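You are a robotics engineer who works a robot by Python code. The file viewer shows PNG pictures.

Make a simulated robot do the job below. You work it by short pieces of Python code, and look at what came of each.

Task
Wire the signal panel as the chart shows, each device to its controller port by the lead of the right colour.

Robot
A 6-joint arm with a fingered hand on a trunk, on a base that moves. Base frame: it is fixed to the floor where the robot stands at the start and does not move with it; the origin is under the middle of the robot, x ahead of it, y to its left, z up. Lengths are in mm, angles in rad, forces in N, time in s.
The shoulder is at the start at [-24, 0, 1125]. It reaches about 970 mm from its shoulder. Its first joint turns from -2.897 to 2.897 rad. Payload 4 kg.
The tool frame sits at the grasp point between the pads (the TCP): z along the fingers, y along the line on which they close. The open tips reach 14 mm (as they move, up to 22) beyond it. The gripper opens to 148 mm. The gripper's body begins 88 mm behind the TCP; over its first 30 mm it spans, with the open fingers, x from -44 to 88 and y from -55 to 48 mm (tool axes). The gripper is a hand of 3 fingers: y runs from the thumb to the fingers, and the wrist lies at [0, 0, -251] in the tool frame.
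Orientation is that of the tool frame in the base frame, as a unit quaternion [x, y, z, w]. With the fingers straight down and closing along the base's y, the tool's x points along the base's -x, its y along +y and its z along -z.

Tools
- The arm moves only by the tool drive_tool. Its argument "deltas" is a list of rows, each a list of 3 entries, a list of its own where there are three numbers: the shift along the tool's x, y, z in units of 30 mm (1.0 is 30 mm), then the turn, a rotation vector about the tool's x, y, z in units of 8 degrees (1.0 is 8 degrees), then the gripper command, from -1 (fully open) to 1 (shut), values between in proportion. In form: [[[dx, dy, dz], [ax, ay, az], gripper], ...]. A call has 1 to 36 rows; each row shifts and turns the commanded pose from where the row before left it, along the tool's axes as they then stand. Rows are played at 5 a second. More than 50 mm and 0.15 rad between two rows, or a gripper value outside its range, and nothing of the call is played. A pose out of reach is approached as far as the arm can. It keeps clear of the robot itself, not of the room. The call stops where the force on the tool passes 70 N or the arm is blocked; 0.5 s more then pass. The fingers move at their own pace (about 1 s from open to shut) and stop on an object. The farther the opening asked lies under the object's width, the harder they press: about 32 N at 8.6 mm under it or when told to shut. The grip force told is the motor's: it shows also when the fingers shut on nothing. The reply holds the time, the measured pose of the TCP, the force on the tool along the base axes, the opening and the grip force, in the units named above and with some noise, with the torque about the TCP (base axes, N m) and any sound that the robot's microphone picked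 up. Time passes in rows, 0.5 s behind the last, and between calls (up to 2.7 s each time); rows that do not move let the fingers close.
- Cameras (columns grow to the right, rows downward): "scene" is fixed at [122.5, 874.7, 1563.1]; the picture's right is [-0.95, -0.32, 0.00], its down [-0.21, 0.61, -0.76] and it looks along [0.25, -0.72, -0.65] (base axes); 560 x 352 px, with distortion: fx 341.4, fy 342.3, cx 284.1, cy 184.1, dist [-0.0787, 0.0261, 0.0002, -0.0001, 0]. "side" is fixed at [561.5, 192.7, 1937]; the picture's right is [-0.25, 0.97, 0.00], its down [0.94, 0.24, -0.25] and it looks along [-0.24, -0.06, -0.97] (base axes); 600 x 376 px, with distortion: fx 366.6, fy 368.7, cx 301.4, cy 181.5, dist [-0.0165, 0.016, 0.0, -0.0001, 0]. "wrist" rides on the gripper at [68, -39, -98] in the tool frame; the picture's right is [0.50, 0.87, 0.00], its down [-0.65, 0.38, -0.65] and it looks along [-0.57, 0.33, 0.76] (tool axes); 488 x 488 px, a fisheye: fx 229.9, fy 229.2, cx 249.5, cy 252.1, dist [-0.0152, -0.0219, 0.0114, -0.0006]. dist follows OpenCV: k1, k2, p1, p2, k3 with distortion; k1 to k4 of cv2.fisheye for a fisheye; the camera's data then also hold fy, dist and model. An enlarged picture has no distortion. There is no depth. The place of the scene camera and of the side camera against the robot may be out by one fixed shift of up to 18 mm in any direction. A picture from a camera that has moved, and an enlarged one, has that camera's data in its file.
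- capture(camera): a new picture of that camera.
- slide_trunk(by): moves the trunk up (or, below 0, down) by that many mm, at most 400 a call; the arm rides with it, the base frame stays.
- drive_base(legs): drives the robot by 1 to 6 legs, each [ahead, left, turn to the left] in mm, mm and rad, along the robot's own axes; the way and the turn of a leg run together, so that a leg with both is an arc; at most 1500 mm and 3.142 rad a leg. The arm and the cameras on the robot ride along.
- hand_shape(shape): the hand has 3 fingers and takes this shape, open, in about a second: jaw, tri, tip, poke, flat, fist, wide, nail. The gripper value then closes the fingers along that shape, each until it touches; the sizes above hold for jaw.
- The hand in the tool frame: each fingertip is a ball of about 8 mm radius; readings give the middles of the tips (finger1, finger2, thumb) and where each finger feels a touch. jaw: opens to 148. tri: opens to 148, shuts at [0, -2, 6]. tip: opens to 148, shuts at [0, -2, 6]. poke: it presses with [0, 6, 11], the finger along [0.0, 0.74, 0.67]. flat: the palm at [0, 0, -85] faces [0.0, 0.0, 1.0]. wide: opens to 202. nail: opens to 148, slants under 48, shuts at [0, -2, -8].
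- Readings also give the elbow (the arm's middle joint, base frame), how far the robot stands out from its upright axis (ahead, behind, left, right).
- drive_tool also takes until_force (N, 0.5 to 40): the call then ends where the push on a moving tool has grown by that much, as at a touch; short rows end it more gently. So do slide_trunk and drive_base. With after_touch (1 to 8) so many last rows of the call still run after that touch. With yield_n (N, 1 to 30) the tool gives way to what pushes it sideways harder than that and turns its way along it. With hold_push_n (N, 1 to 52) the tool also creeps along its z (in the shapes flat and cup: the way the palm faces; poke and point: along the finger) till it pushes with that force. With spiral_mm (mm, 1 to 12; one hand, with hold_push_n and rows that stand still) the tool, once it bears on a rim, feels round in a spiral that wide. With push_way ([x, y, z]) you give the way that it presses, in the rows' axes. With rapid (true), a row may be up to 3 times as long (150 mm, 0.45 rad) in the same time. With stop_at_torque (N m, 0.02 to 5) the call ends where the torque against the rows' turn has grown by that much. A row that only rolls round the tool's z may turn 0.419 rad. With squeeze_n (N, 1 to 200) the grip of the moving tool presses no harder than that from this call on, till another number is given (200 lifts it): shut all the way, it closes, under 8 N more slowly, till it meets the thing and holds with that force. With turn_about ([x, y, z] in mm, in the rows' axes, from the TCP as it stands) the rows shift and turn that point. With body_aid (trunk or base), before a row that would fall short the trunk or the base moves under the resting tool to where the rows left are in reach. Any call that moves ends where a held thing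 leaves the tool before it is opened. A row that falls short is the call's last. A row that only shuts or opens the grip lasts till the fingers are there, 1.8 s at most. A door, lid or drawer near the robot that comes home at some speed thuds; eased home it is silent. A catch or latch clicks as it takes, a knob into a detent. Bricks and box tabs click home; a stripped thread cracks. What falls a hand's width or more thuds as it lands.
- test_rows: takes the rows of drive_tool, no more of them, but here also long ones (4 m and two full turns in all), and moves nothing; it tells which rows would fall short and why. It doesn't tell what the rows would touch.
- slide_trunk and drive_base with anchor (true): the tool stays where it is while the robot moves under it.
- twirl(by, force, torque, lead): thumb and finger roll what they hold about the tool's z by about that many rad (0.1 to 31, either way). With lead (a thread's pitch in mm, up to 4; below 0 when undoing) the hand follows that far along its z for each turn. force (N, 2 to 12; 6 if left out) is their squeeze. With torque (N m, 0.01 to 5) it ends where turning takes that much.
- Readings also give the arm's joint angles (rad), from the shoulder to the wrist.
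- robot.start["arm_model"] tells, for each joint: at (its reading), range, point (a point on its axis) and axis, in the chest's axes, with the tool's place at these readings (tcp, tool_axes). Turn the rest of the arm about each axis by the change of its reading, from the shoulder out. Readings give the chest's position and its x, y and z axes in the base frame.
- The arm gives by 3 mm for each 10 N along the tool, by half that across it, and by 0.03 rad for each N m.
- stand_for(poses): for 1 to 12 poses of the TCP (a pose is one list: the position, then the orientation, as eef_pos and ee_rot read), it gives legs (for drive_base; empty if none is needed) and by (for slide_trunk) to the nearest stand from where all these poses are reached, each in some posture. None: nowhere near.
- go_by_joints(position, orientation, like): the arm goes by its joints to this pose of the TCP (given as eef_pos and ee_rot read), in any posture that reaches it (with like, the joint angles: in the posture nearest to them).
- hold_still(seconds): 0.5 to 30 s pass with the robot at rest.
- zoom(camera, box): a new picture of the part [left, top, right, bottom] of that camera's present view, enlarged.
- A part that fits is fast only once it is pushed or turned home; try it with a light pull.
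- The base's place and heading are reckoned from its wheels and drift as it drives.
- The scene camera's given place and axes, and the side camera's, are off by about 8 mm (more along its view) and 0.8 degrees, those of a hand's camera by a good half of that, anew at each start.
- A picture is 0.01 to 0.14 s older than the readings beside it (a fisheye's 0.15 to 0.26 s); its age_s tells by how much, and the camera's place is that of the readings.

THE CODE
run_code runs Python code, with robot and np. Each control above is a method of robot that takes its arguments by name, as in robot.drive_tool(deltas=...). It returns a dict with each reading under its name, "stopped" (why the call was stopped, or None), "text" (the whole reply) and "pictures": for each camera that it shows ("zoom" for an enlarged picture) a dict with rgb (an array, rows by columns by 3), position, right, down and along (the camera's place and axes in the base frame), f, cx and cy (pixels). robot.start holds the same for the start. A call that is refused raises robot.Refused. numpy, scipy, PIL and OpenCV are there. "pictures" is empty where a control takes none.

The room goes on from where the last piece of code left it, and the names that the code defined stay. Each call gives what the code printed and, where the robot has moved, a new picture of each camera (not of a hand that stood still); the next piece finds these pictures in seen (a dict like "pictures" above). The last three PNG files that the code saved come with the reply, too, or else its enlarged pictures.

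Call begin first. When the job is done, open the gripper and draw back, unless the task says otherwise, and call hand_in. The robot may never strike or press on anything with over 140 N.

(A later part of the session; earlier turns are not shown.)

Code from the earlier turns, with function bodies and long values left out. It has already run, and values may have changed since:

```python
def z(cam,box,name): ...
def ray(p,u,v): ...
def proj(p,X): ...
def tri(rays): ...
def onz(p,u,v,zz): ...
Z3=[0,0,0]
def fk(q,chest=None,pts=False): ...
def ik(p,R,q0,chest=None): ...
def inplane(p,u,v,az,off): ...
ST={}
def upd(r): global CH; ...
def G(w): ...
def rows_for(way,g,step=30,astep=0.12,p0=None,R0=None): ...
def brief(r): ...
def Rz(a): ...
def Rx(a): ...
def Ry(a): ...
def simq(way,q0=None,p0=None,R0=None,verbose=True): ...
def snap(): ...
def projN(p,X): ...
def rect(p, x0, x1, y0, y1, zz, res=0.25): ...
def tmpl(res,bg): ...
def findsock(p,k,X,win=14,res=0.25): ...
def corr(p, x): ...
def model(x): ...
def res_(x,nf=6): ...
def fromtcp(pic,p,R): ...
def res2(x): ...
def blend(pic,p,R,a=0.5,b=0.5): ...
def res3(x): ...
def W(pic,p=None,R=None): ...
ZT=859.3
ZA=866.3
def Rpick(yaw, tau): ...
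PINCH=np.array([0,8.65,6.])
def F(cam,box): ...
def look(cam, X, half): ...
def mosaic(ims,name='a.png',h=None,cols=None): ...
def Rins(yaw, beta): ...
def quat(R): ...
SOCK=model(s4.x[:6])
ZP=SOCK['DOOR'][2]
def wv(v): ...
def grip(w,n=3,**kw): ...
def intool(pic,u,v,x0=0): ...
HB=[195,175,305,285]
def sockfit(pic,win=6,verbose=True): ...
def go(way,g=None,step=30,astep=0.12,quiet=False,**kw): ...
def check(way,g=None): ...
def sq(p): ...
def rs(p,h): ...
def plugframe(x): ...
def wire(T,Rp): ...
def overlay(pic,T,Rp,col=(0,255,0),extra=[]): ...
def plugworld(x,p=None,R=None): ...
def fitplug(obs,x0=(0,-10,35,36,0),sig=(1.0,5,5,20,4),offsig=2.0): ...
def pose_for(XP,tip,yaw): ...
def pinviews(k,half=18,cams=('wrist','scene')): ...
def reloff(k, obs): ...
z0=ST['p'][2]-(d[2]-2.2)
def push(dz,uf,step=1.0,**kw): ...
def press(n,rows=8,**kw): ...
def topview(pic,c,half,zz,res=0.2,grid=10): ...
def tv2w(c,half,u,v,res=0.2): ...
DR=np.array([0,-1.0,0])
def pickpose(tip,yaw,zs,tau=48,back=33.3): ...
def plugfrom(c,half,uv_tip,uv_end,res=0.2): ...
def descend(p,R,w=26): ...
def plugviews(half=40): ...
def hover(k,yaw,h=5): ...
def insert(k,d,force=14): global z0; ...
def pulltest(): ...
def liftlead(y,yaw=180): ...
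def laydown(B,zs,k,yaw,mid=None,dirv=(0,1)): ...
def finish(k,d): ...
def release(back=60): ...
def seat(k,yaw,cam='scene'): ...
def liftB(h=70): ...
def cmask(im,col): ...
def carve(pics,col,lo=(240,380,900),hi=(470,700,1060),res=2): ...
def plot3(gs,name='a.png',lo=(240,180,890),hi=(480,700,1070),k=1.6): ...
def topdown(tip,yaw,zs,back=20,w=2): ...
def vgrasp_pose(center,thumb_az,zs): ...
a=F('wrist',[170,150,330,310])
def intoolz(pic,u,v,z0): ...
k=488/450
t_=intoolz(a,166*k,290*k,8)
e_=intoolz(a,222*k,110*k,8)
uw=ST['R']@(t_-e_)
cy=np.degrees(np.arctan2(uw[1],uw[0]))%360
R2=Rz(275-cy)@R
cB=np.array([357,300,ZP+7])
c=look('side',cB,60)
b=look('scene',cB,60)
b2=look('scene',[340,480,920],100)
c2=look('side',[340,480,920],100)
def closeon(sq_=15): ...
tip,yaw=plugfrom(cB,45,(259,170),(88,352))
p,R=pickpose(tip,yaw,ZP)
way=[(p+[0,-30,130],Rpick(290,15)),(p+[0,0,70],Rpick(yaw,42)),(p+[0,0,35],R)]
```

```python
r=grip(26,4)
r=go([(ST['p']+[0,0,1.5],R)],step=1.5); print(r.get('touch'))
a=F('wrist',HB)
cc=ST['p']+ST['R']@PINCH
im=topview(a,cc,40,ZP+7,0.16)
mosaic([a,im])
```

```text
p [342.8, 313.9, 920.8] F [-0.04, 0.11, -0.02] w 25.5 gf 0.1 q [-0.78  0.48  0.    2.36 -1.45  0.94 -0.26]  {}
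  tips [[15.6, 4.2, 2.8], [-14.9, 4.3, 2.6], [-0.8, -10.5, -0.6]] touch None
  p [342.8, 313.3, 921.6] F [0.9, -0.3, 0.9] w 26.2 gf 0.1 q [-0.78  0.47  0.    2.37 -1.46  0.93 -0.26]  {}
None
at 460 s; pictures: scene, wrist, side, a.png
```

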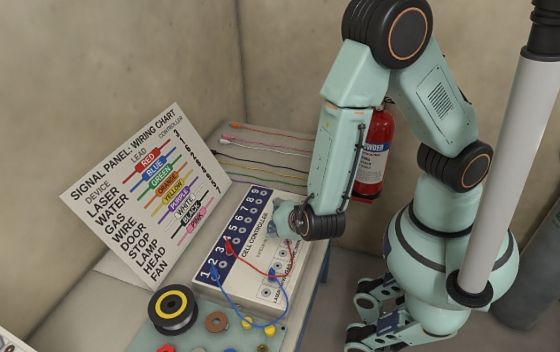

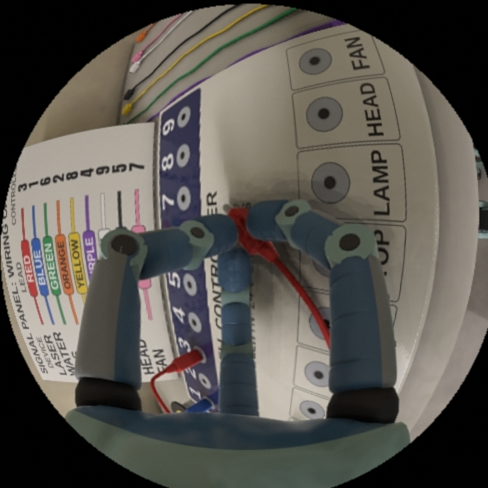

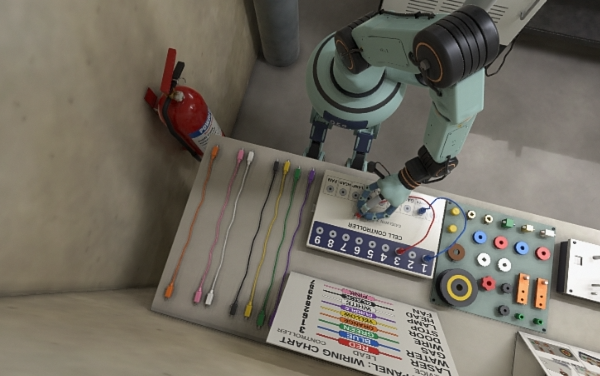

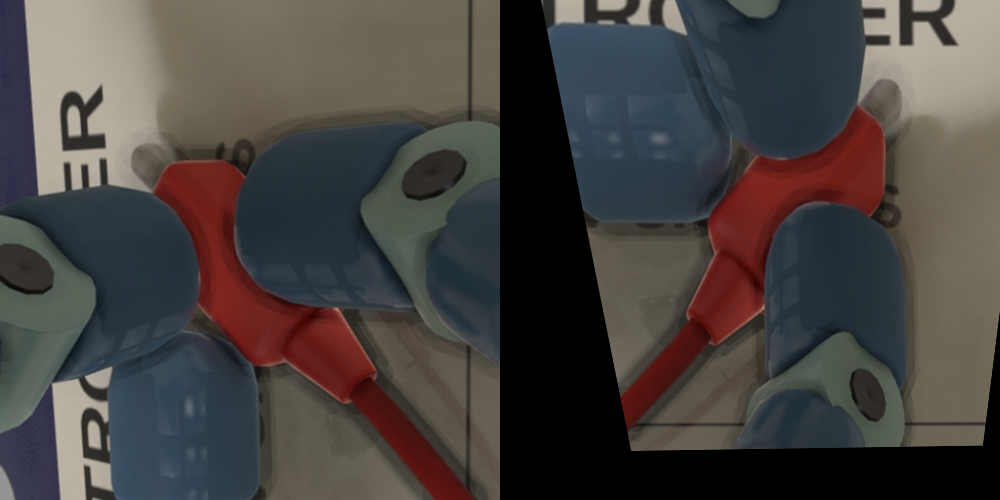

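```python
def g1(w,n=3,**kw):
    ST['g']=G(w); r=upd(robot.drive_tool(deltas=[[Z3,Z3,G(w)]]*n,**kw)); print(w,r['grip_width'],r['grasp_force'],r['fingertips'],r.get('touch'),r['eef_pos'][2]); return r
r=go([(ST['p']+[0,0,5],R)],step=3,quiet=True)
for w_ in (26,30,36,26): r=g1(w_)
r=go([(ST['p']+[0,0,-4.5],R)],step=2,quiet=True); r=g1(26)
a=F('wrist',HB)
mosaic([a,topview(a,cc,40,ZP+7,0.16)])
```

```text
26 27.2 0.1 [[18.1, 11.4, 5.9], [-18.3, 9.2, 5.6], [0.9, -21.1, 6.4]] None 928.6
30 30.3 0.0 [[20.4, 11.8, 5.5], [-20.5, 11.0, 6.1], [-0.2, -23.2, 6.2]] None 928.6
36 36.4 0.0 [[22.2, 13.3, 6.0], [-22.2, 13.2, 6.9], [-0.2, -26.5, 5.4]] None 928.6
26 26.5 0.1 [[18.1, 11.2, 6.1], [-17.8, 10.0, 6.2], [0.2, -20.5, 5.3]] None 928.6
26 26.4 0.1 [[18.1, 11.2, 6.1], [-17.8, 10.0, 6.2], [0.2, -20.5, 5.3]] None 923.2
at 467 s; pictures: scene, wrist, side, a.png
```

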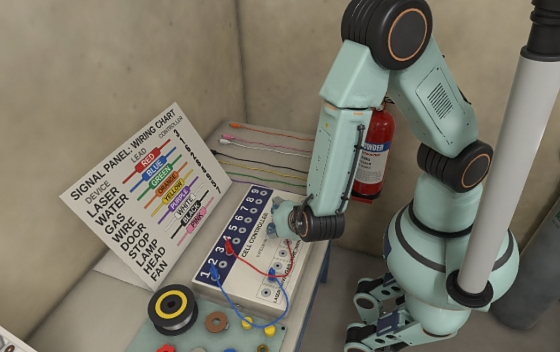

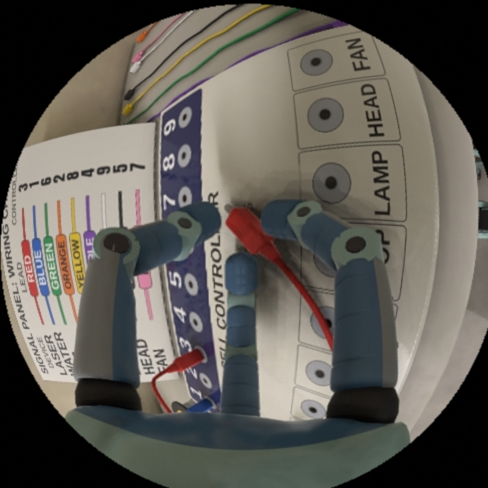

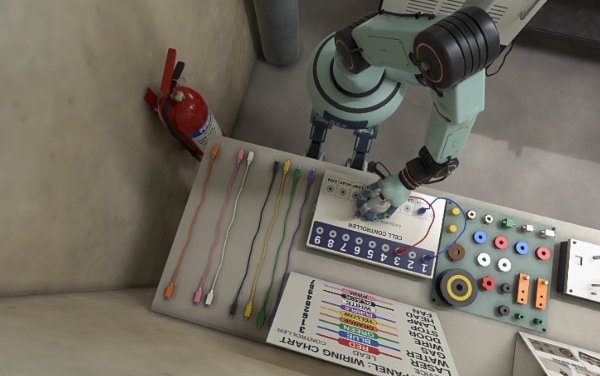

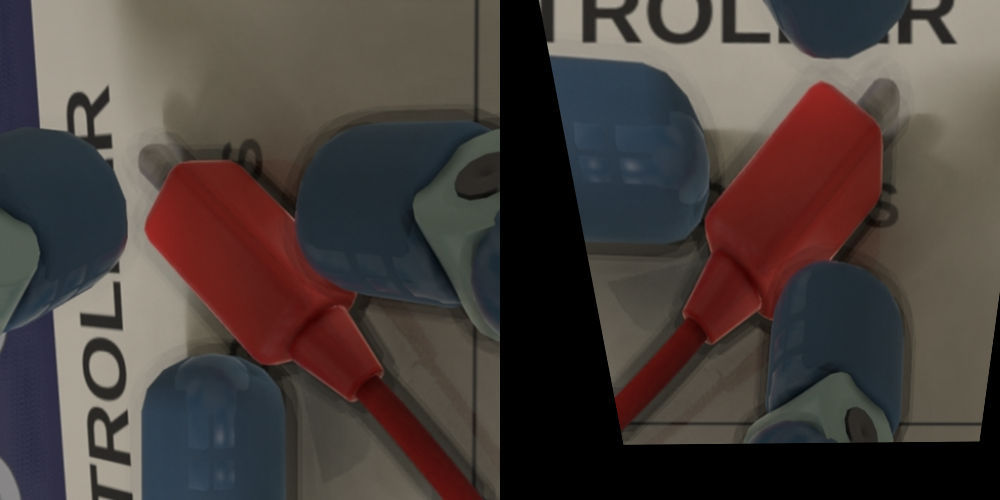

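```python
tip,yaw=plugfrom(cc,40,(392,80),(195,332),0.16)
p2,R2=pickpose(tip,yaw,ZP); p2=p2-DR
print(p2,ST['p'])
r=go([(np.r_[p2[:2],921.3],R2)],step=1.5); print(r.get('touch'))
for w_ in (22,18.5,15,11): r=g1(w_,squeeze_n=15)
a=F('wrist',HB); mosaic([a])
```

```text
plug tip [369.   291.53] yaw 322.0 len 51.2
[342.95 311.89 920.25] [342.8 314.3 923.2]
  p [343.7, 310.4, 920.9] F [-0.6, -0.2, 0.1] w 26.4 gf 0.0 q [-0.78  0.47  0.    2.42 -1.57  0.92 -0.22]  {}
None
22 22.2 0.0 [[17.2, 10.0, 6.4], [-17.2, 10.2, 6.0], [0.3, -19.9, 6.4]] None 920.9
18.5 18.3 0.1 [[15.6, 10.1, 7.2], [-15.0, 9.8, 5.6], [-0.5, -17.5, 6.0]] None 921.1
15 17.5 8.2 [[13.3, 3.9, 3.8], [-13.3, 4.3, 3.6], [0.2, -9.8, 2.9]] [[6.9, 3.1, 3.8], [-7.1, 5.7, 3.6], None] 920.8
11 16.9 14.8 [[11.3, 3.3, 3.6], [-12.5, 5.1, 3.5], [-0.3, -7.3, 1.1]] [[7.4, 3.0, 3.9], [-6.9, 2.8, 4.2], [0.4, -2.8, 5.1]] 920.8
at 473 s; pictures: scene, wrist, side, a.png
```

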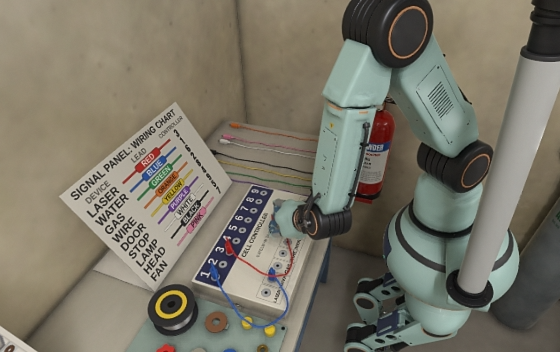

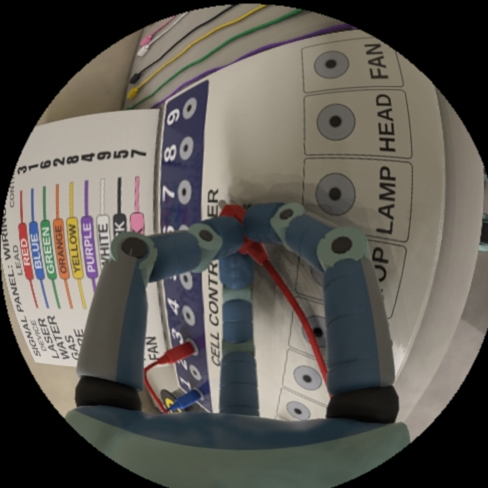

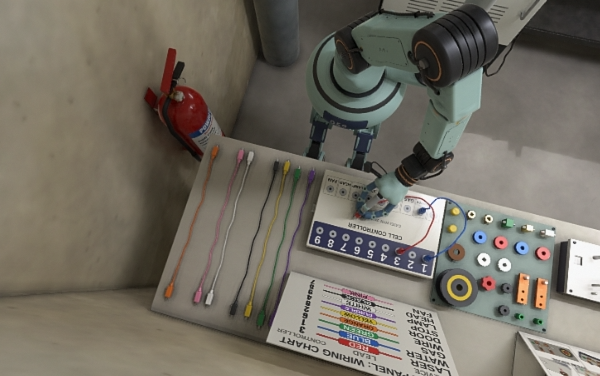

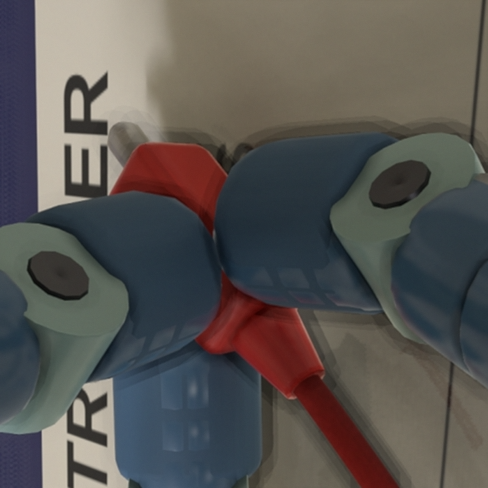

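```python
r=g1(30,4); r=upd(robot.hold_still(seconds=2)); r=g1(28)
a=F('wrist',HB); cc=ST['p']+ST['R']@PINCH
mosaic([a,topview(a,cc,40,ZP+7,0.16)])
```

```text
30 30.1 0.0 [[20.0, 10.3, 6.7], [-19.4, 11.5, 5.5], [0.4, -23.6, 6.0]] [None, [-20.8, 17.0, 11.9], None] 921.1
28 27.5 0.0 [[19.1, 10.7, 5.8], [-18.9, 10.8, 6.3], [0.1, -21.9, 6.4]] [[16.3, 15.4, 14.8], [-16.9, 14.5, 14.9], None] 921.2
at 478 s; pictures: scene, wrist, side, a.png
```

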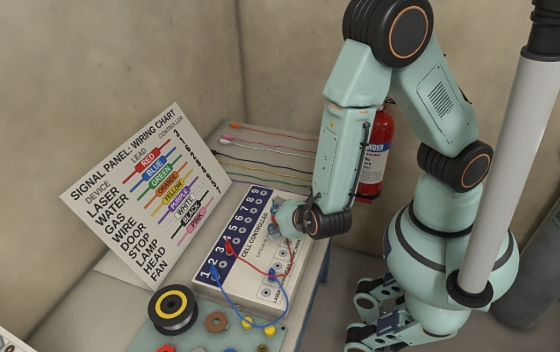

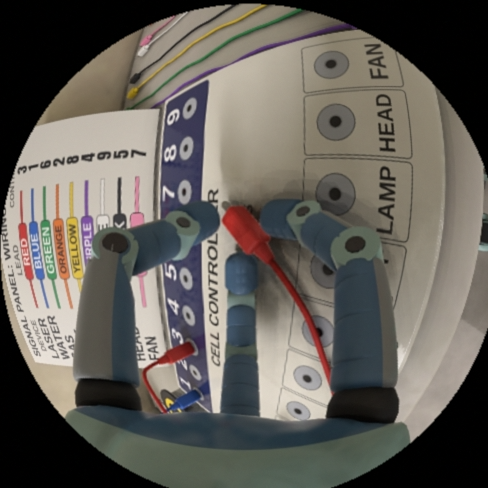

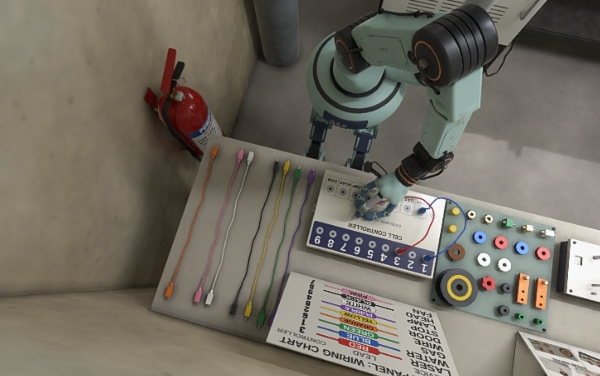

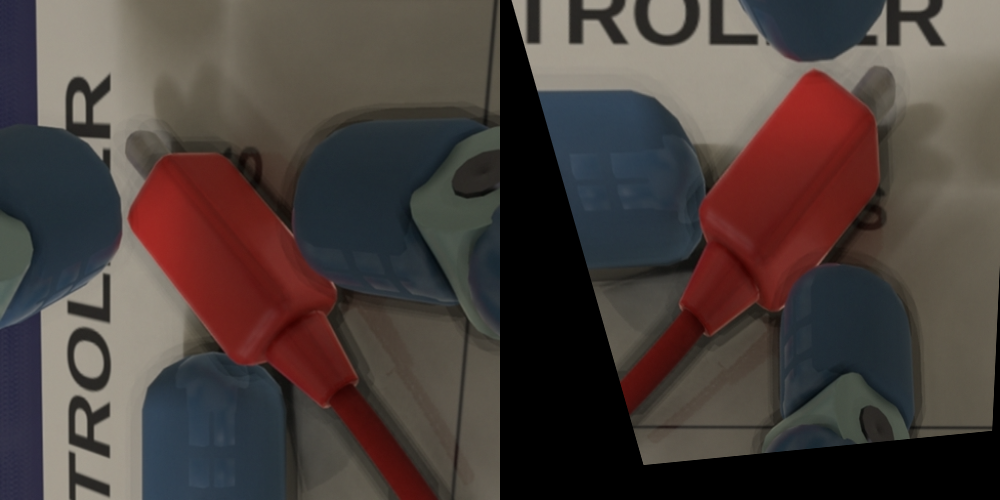

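```python
R=ST['R'].copy(); dv=np.array([np.cos(np.radians(yaw)),np.sin(np.radians(yaw)),0])
r=g1(22)
r=go([(ST['p']+dv*2.5,R)],step=1.5,quiet=True)
r=push(-4,1.5,step=0.6)
r=grip(0,5,squeeze_n=15)
print([None if x is None else round((ST['p']+ST['R']@np.array(x))[2],1) for x in r['touch']])
a=F('wrist',HB); mosaic([a])
```

```text
22 22.3 0.1 [[16.9, 10.0, 6.1], [-17.1, 9.9, 6.5], [-0.8, -19.2, 6.5]] None 920.9
  p [346.9, 309.0, 919.5] F [-0.2, 0.3, 1.4] w 22.0 gf 0.0 q [-0.77  0.47  0.    2.41 -1.58  0.92 -0.22] STOP:stopped in row 5: the force on the tool changed by as much as was asked; the commanded pose now lies on the row's line, as far along as the tool got {}
    ['moment: [-0.01, 0.0, -0.01]', 'touch: [-, [-18.8, 15.6, 11.2], -]']
  p [346.9, 308.8, 919.5] F [0.3, 0.06, 0.52] w 8.7 gf 15.0 q [-0.77  0.47  0.    2.41 -1.58  0.92 -0.22]  {}
  tips [[10.6, 4.6, 5.0], [-12.8, 5.2, 5.2], [0.3, -4.6, 2.9]] touch [[5.4, 5.2, 4.7], [-7.9, 5.4, 5.8], [-0.2, 0.3, 7.0]]
[np.float64(912.5), np.float64(911.6), np.float64(914.6)]
at 484 s; pictures: scene, wrist, side, a.png
```

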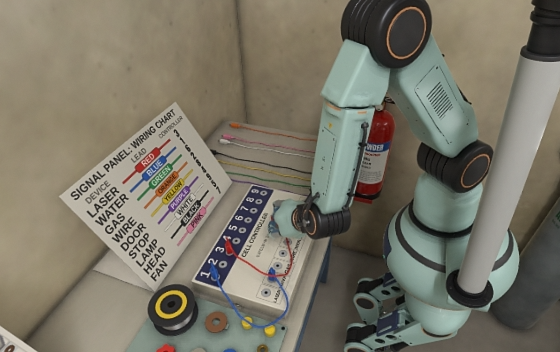

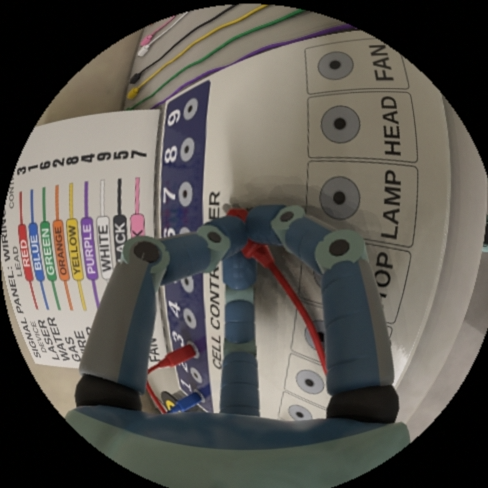

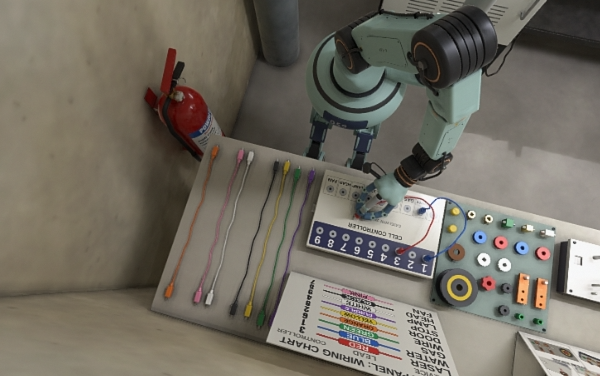

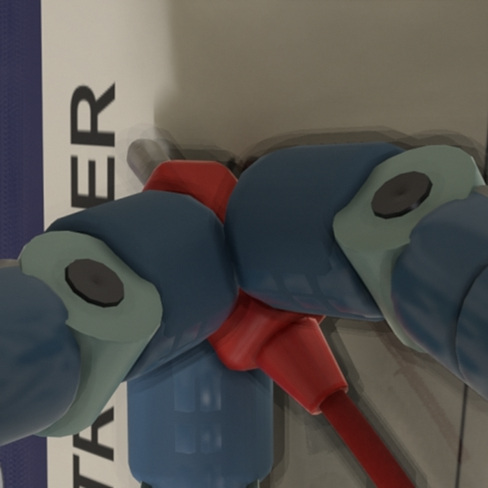

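```python
ok=liftB(70)
XP=np.array([0,-10.5,34.5,36.5,0])
tg=pose_for(XP,SOCK['LASER']+DR+[0,0,26],315)
way=[([355,370,1090],Rpick(310,5)),([360,470,1090],Rins(310,25)),([350,490,1020],Rins(315,37)),(tg[0]+[18,-8,22],tg[1]),tg]
if ok and check(way): r=go(way,step=14,astep=0.1)
r=upd(robot.hold_still(seconds=1)); print(r['grip_width'],r['fingertips'],r.get('touch'))
a,b,c=plugviews(); mosaic([a,b,c])
```

```text
p [345.7, 310.6, 988.6] F [0.3, -0.1, -0.3] w 7.4 gf 15.1 q [-0.79  0.26  0.    2.42 -1.4   0.94 -0.48]  {}
   [[10.9, 5.9, 5.3], [-12.5, 6.8, 5.0], [-0.1, -2.5, 3.7]] [[5.7, 6.2, 5.3], [-8.1, 6.3, 5.6], [0.2, 0.9, 7.3]]
  p [308.5, 501.1, 961.5] F [-0.8, 0.7, -0.7] w 7.9 gf 15.1 q [-0.42  0.49  0.    1.87  0.64  1.02 -2.37]  {}
7.9 [[10.9, 5.9, 5.3], [-12.5, 6.8, 5.0], [-0.7, -3.7, 4.0]] [[5.9, 5.8, 4.8], [-8.6, 7.1, 5.2], [0.4, 1.1, 6.4]]
at 494 s; pictures: scene, wrist, side, a.png
```

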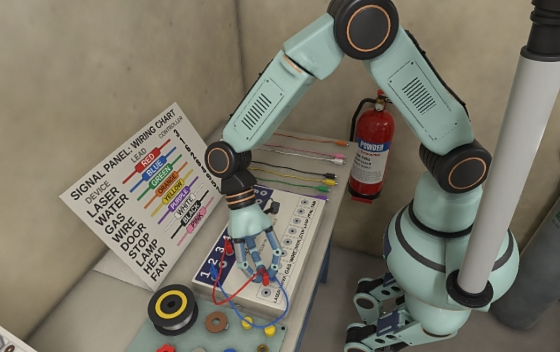

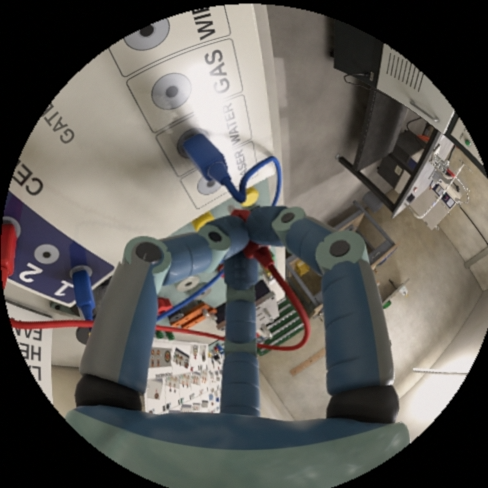

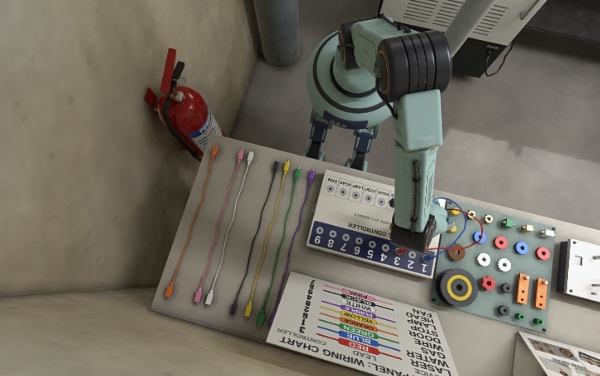

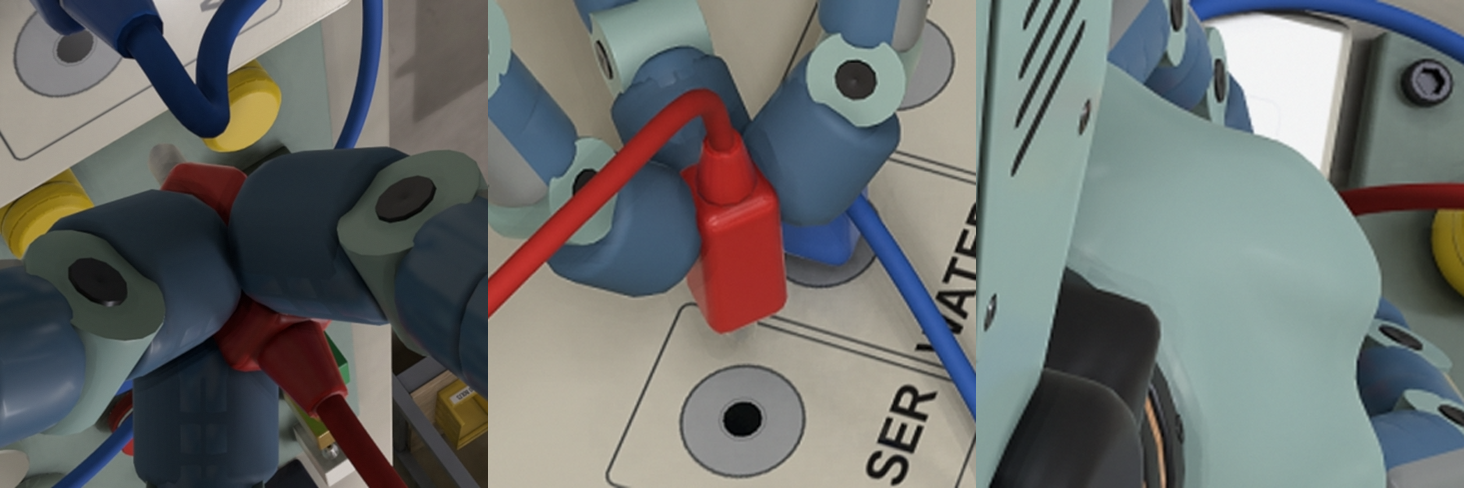

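```python
XP,off=fitplug([(a,2.2,165,159,2),(a,49,329,404,2),(a,39,290,346,4),(b,2.2,255,327,4),(b,39,240,186,3),(b,49,234,145,3)],sig=(1.5,6,6,20,4))
print(plugworld(XP)[1][:,2])
a,b=hover('LASER',315); print(ST['r'].get('touch'),ST['r']['mean force'])
```

```text
plug [ 0.3  -8.81 35.53 33.92  0.13 -0.4   1.55 -0.88] res [ 0.32  0.43 -0.22 -0.24 -0.15 -0.26  0.04 -0.73 -0.26 -0.14  0.24  0.46  0.2   0.2   0.09 -0.1   0.03 -0.2   0.77 -0.44]
[-0.03  0.02 -1.  ]
[[5.4, 5.0, 5.5], [-8.6, 6.2, 4.8], [0.1, 2.4, 5.6]] [-0.31, 0.17, -0.09]
at 496 s; pictures: scene, wrist, side, a.png
```

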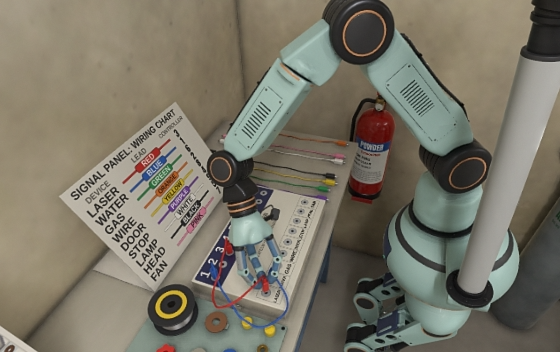

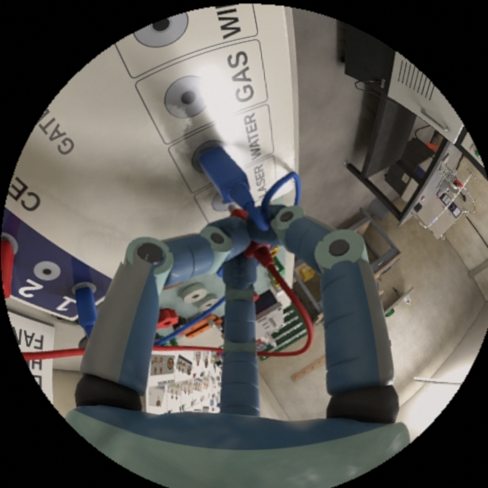

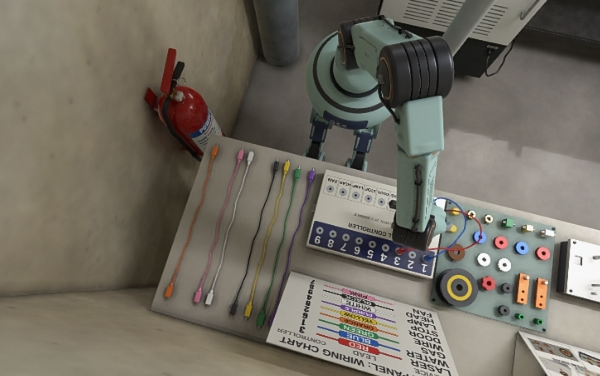

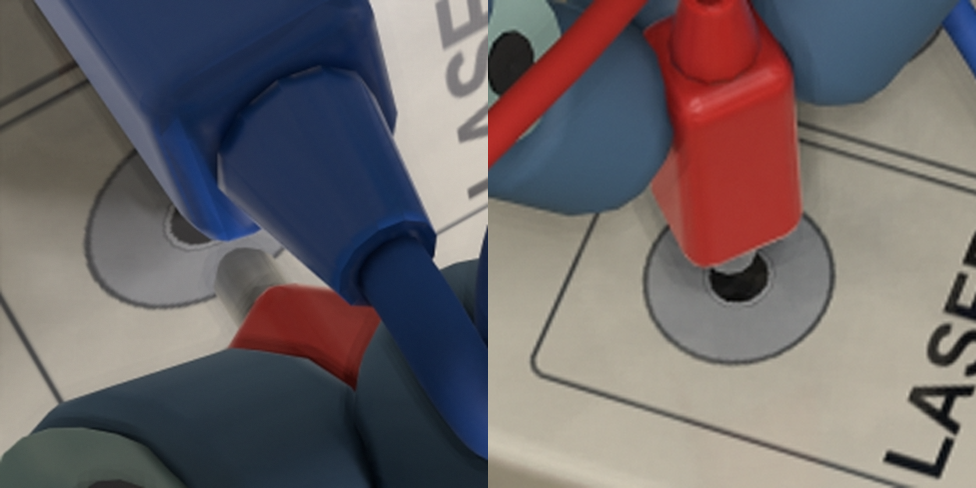

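```python
def insert(k,d,force=14):
    global z0
    R=ST['R'].copy(); z0=ST['p'][2]-(d[2]-2.2)
    r=go([(ST['p']+[-d[0],-d[1],-(d[2]-2.2-2.0)],R)],step=2,quiet=True)
    r=push(-10,4); dep=z0-ST['p'][2]; print('depth',round(dep,1))
    if dep<2.0 or 'left the tool' in str(r['stopped']): print('NOT ENTERED'); return False
    for i in range(3):
        r=press(force+2*i,6); dep=z0-ST['p'][2]; print('depth',round(dep,1))
        if 'snap' in str(r.get('heard')): return True
        if r['stopped'] or dep>15 or not r.get('touch'): return False
    return False
d=reloff('LASER',[(a,(244,276),(205,207)),(b,(247,255),(251,278))])
ok=finish('LASER',d)
if ok: mosaic([seat('LASER',315),seat('WATER',272),look('scene',[360,520,950],110)],h=400)
```

```text
hole seen at [-0.26 -2.26]
   hole seen at [-0.56  0.48]
   pin rel [-0.05  1.34  6.7 ] [0.3195938016769668, 0.3195938016769683]
  p [310.2, 499.5, 930.8] F [-0.3, 0.7, 0.7] w 6.6 gf 15.1 q [-0.43  0.53  0.    1.88  0.64  0.94 -2.4 ] STOP:stopped in row 8: the force on the tool changed by as much as was asked; the commanded pose now lies on the row's line, as far along as the tool got {}
    ['moment: [-0.01, 0.03, -0.01]', 'touch: [[6.1, 4.8, 4.8], [-7.4, 5.4, 5.7], [0.0, 2.7, 6.4]]']
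depth 2.9
  p [310.6, 499.8, 926.4] F [0.56, -0.68, 8.67] w 6.7 gf 15.0 q [-0.43  0.54  0.    1.88  0.65  0.93 -2.41]  {}
    ['moment: [0.03, 0.09, 0.01]', 'fingertips: [[10.9, 5.7, 5.7], [-13.5, 5.9, 4.1], [0.6, -1.3, 2.1]]', 'touch: [[5.9, 5.8, 5.0], [-8.4, 6.2, 5.2], [0.1, 4.5, 5.7]]']
depth 7.3
  p [311.4, 499.4, 922.7] F [0.74, -1.45, 11.35] w 6.7 gf 15.0 q [-0.43  0.55  0.    1.88  0.65  0.92 -2.42]  {'heard': 'snap'}
    ['moment: [0.02, 0.04, -0.03]', 'fingertips: [[10.9, 5.7, 5.7], [-13.5, 5.9, 4.1], [-1.4, -0.7, 2.3]]', 'touch: [[6.2, 6.3, 5.4], [-8.3, 6.1, 4.2], [0.4, 4.9, 4.9]]', 'heard: snap']
depth 11.0
snap: True
  p [309.4, 500.6, 923.1] F [-0.04, 0.07, -1.79] w 5.9 gf 15.6 q [-0.44  0.54  0.    1.88  0.65  0.92 -2.41]  {}
  pull: rose 0.4
  p [310.0, 500.1, 924.1] F [-0.16, 0.47, -0.94] w 24.5 gf 0.1 q [-0.43  0.54  0.    1.88  0.65  0.93 -2.41]  {}
  tips [[16.9, 11.1, 5.2], [-17.0, 9.6, 6.3], [-0.3, -19.4, 5.8]] touch None
  p [333.7, 476.4, 1004.9] F [0.2, 0.2, -1.1] w 24.1 gf 0.0 q [-0.38  0.42  0.    1.8   0.56  1.12 -2.32]  {}
at 507 s; pictures: scene, wrist, side, a.png
```

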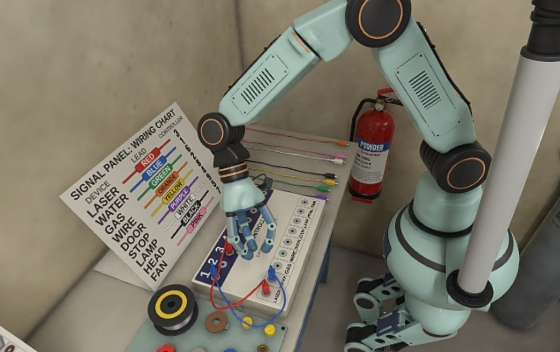

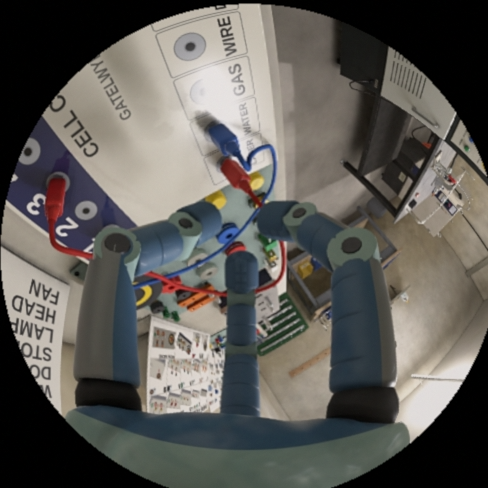

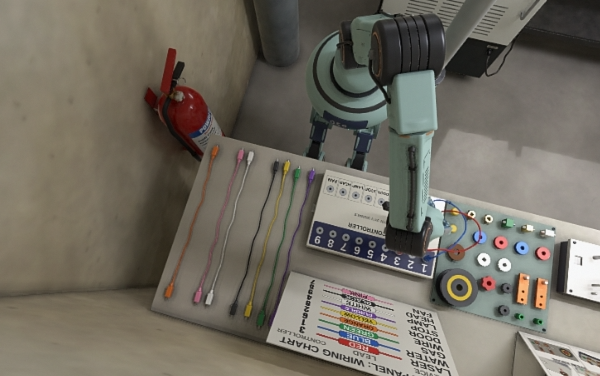

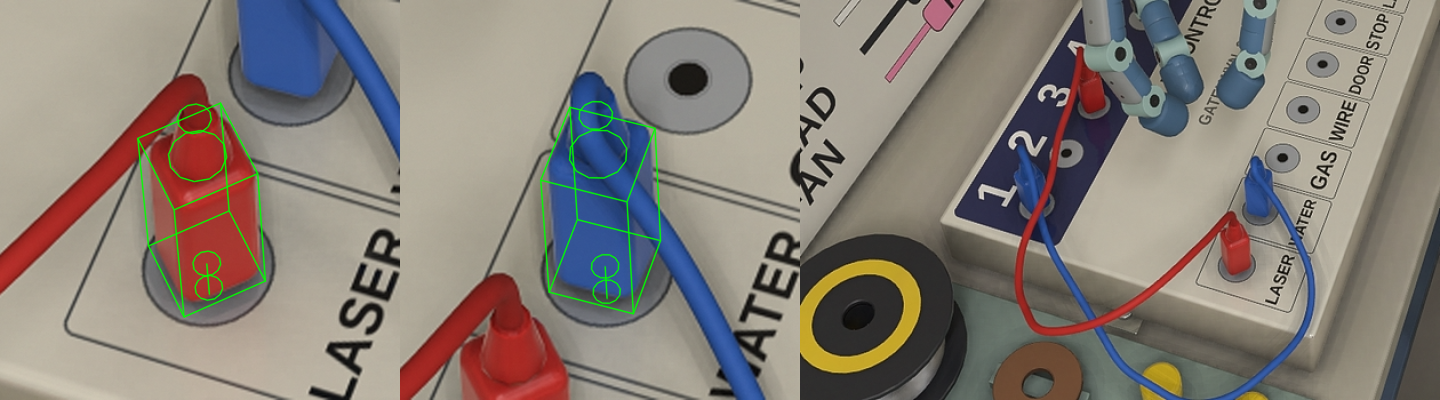

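```python
r=go([([350,380,1090],Rins(290,10)),([330,150,1060],Rpick(220,15))],G(26))
cB=np.array([258,-160,ZA])
c=look('side',cB,70); b=look('scene',cB,70)
mosaic([topview(c,cB,45,ZA),topview(b,cB,45,ZA)])
```

```text
p [330.0, 150.0, 1059.8] F [0.3, 0.7, -0.1] w 26.4 gf 0.1 q [ 0.02  0.08  0.    2.01 -0.18  1.12 -0.62]  {}
at 511 s; pictures: scene, wrist, side, a.png
```

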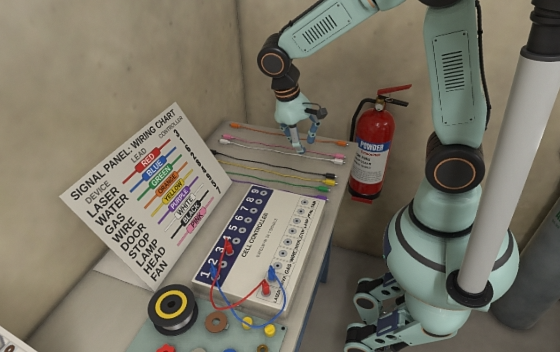

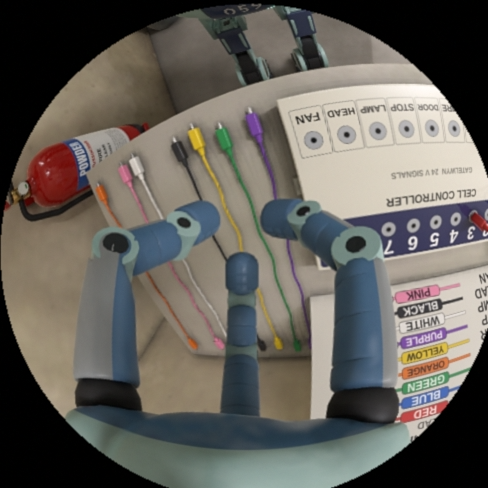

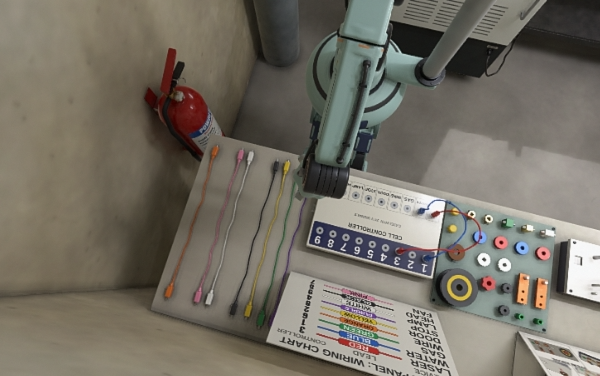

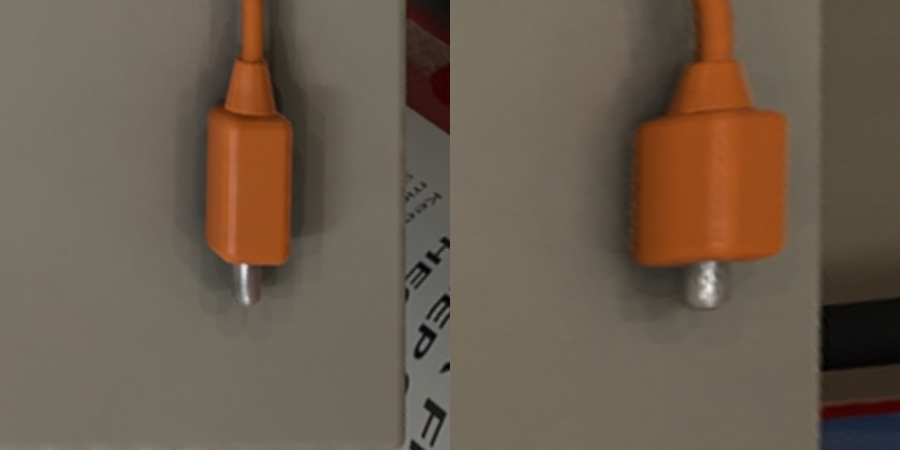

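```python
def closeon(zs,dz=1.5):
    v=(ST['R'].T@np.array([0,0,-dz])/30).tolist(); ST['g']=1.0
    r=upd(robot.drive_tool(deltas=[[v,Z3,1.0]]+[[Z3,Z3,1.0]]*4,squeeze_n=15)); brief(r)
    t=r.get('touch'); print('  tips',r['fingertips'],'touch',t)
    if t: print('  contact heights',[None if x is None else float(round((ST['p']+ST['R']@np.array(x))[2]-zs,1)) for x in t])
    return bool(t) and t[0] is not None and t[1] is not None and 3<r['grip_width']<13
tip,yaw=plugfrom(cB,45,(247,306),(252,60))
p,R=pickpose(tip,yaw,ZT,back=34)
way=[(p+[0,0,110],Rpick(yaw,40)),(p+[0,0,35],R)]
if check(way+[(p,R)]):
    r=go(way,G(26)); r=descend(p,R); a1=F('wrist',HB)
    ok=closeon(ZT); print(ok); mosaic([a1,F('wrist',HB)],h=400)
```

```text
plug tip [ 241.8 -164.4] yaw 178.8 len 49.2
  p [275.3, -166.7, 912.9] F [-0.2, 0.2, -0.7] w 26.4 gf 0.0 q [ 0.64  0.91  0.    1.3  -0.38  1.53 -0.49]  {}
  p [274.3, -163.6, 880.5] F [0.1, 0.8, 0.9] w 26.5 gf 0.1 q [ 0.63  0.97  0.    1.3  -0.38  1.48 -0.46] STOP:stopped in row 9: the force on the tool changed by as much as was asked; the commanded pose now lies on the row's line, as far along as the tool got {}
  down: off [-0.27  2.47  1.16] touch [None, [-17.4, 13.4, 11.7], None]
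  p [274.4, -164.4, 878.8] F [-0.16, 0.17, 1.44] w 7.5 gf 8.0 q [ 0.63  0.97  0.    1.3  -0.38  1.48 -0.46]  {}
  tips [[12.5, 6.1, 5.8], [-13.1, 6.3, 6.3], [-0.7, -7.4, 4.6]] touch [[6.4, 5.9, 6.4], [-6.7, 5.9, 6.1], [-0.2, -2.8, 8.6]]
  contact heights [10.8, 11.1, 15.8]
True
at 520 s; pictures: scene, wrist, side, a.png
```

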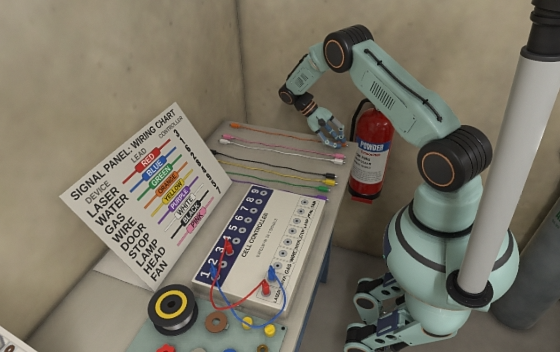

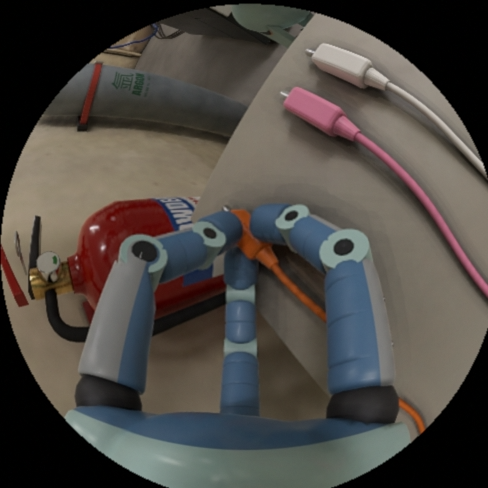

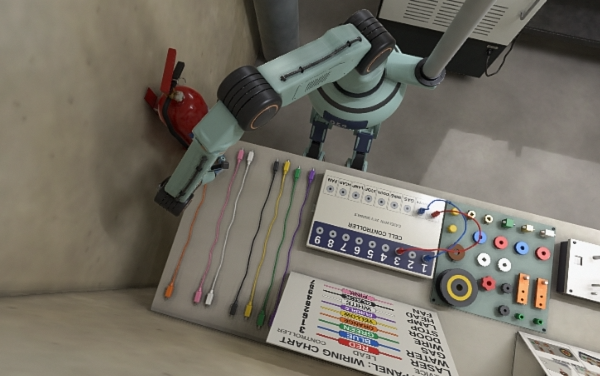

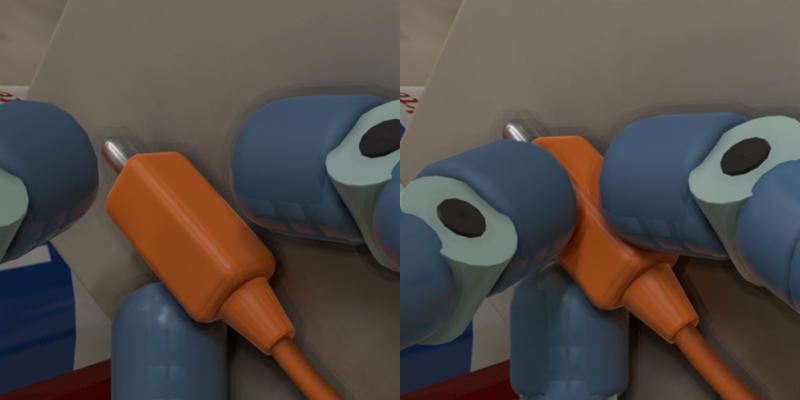

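```python
def laydown(B,zs,k,yaw,dirv=(0,1),app=(0,0)):
    Rd=Rins(290,15); p=np.array([B[0]+19.6,B[1]-54.4]); dv=np.array(dirv,float)
    zt=zs+1319-959+24
    cur=ST['p']; ap=np.array([app[0],app[1],0.])
    way=[([(cur[0]+p[0])/2,(cur[1]+p[1])/2,1335],Rins(235,12)),([*p,max(zt+35,1310)],Rd)]
    fin=pose_for(np.array([0,-10,35,36,0.]),SOCK[k]+DR+[0,0,26],yaw)
    q=p+dv*40; hi=fin[0]+ap+[0,0,90]
    m=[([(q[0]+hi[0])/2,(q[1]+hi[1])/2+10,(zt-40+hi[2])/2+15],Rins((290+yaw)/2,25)),(hi,fin[1])]
    if np.any(ap): m.append((fin[0]+ap+[0,0,4],fin[1]))
    way2=[([*p,zt+4],Rd),([*q,zt-40],Rd)]+m+[fin]
    if not check(way+way2): return False
    r=upd(robot.hold_still(seconds=8))
    r=go(way,step=11,astep=0.08,quiet=True); r=upd(robot.hold_still(seconds=10))
    if not r.get('touch'): print('LOST'); return False
    r=go(way2[:2],step=7,quiet=True); r=go(way2[2:4],step=16,astep=0.08,quiet=True); r=go(way2[4:],step=8)
    r=upd(robot.hold_still(seconds=1)); print('  ',r['grip_width'],r['grasp_force'],r['fingertips'],r.get('touch'))
    return True
XP=np.array([0,-10,35,36,0.])
ok=liftlead(-150)
if ok: ok=laydown((358,225),ZP,'2',315,app=(30,0))
a,b,c=plugviews(); mosaic([a,b,c])
```

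```text
held 7.0 15.2 [[7.4, 5.6, 4.4], [-7.2, 5.9, 4.4], [-0.5, -0.9, 7.4]]
  p [389.5, -152.8, 1335.6] F [0.0, -0.2, -0.6] w 6.5 gf 14.8 q [ 0.85  0.34  0.    0.86  0.26  1.71 -0.78]  {}
  p [433.4, 462.5, 961.4] F [-0.2, 0.9, 0.2] w 7.0 gf 14.8 q [-0.28  0.7   0.    1.42  0.52  1.28 -2.33]  {}
   6.9 14.5 [[11.6, 4.6, 4.6], [-12.9, 4.4, 5.0], [-0.5, -2.5, 3.0]] [[7.0, 4.7, 5.8], [-6.7, 5.1, 5.0], [-0.9, 1.0, 7.1]]
at 568 s; pictures: scene, wrist, side, a.png
```

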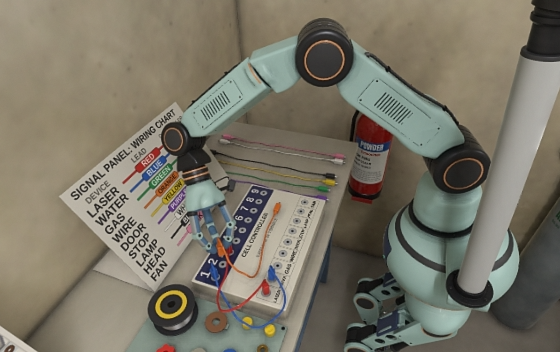

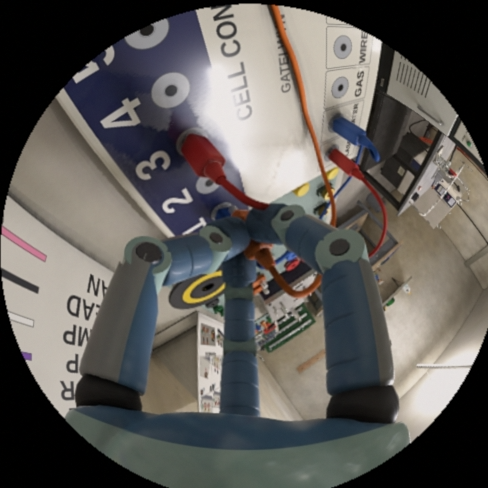

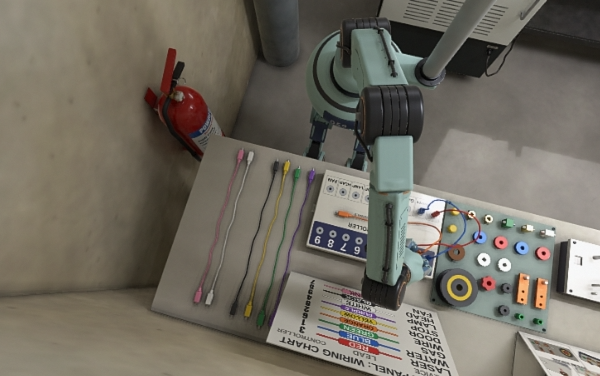

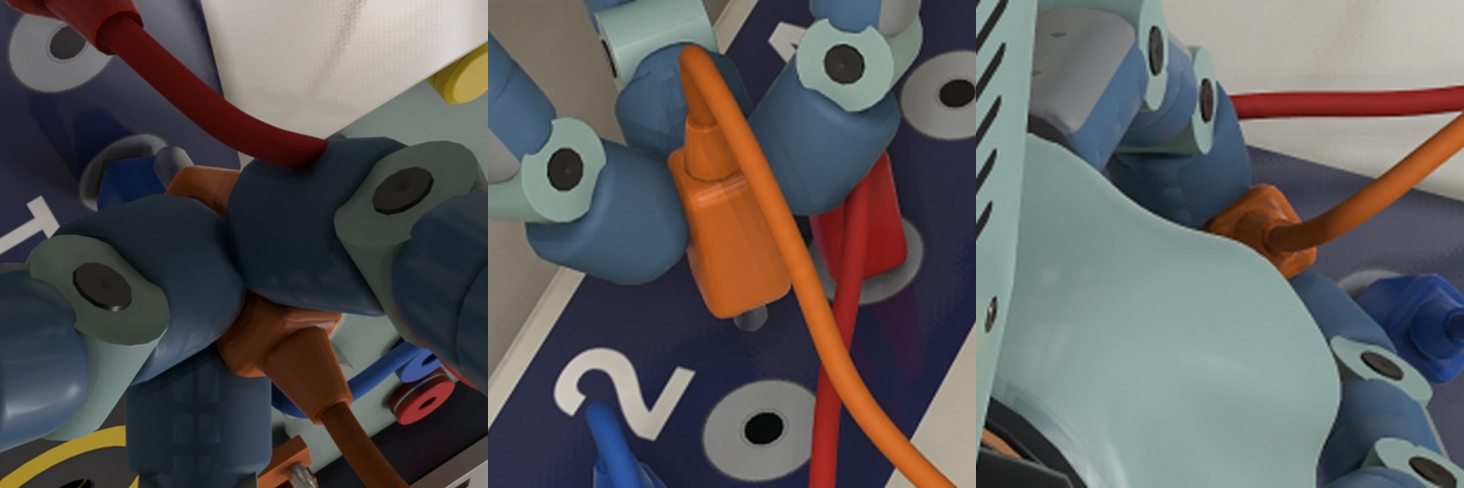

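```python
XP,off=fitplug([(a,2.2,173,162,2),(a,49,333,412,2),(a,39,298,350,4),(b,2.2,263,315,2),(b,39,226,162,3),(b,49,214,122,4),(c,49,300,237,4),(c,39,288,228,4)],sig=(1.5,6,6,20,4))
print(plugworld(XP)[1][:,2])
a,b=hover('2',315); print(ST['r'].get('touch'),ST['r']['mean force'])
```

```text
plug [ 1.02 -7.62 34.   32.95  0.37  0.17  1.27 -1.01] res [-0.04  0.79  0.32 -0.73 -0.79  0.23  0.76 -0.11  0.19  0.18  0.46 -0.6   1.09 -0.38 -0.41  2.28  0.68  0.4  -0.17 -0.15  0.09  0.08  0.64 -0.51]
[-0.05  0.03 -1.  ]
[[6.4, 5.3, 4.5], [-7.2, 4.8, 4.9], [-0.5, 1.9, 6.2]] [-0.57, 0.58, 1.16]
at 569 s; pictures: scene, wrist, side, a.png
```

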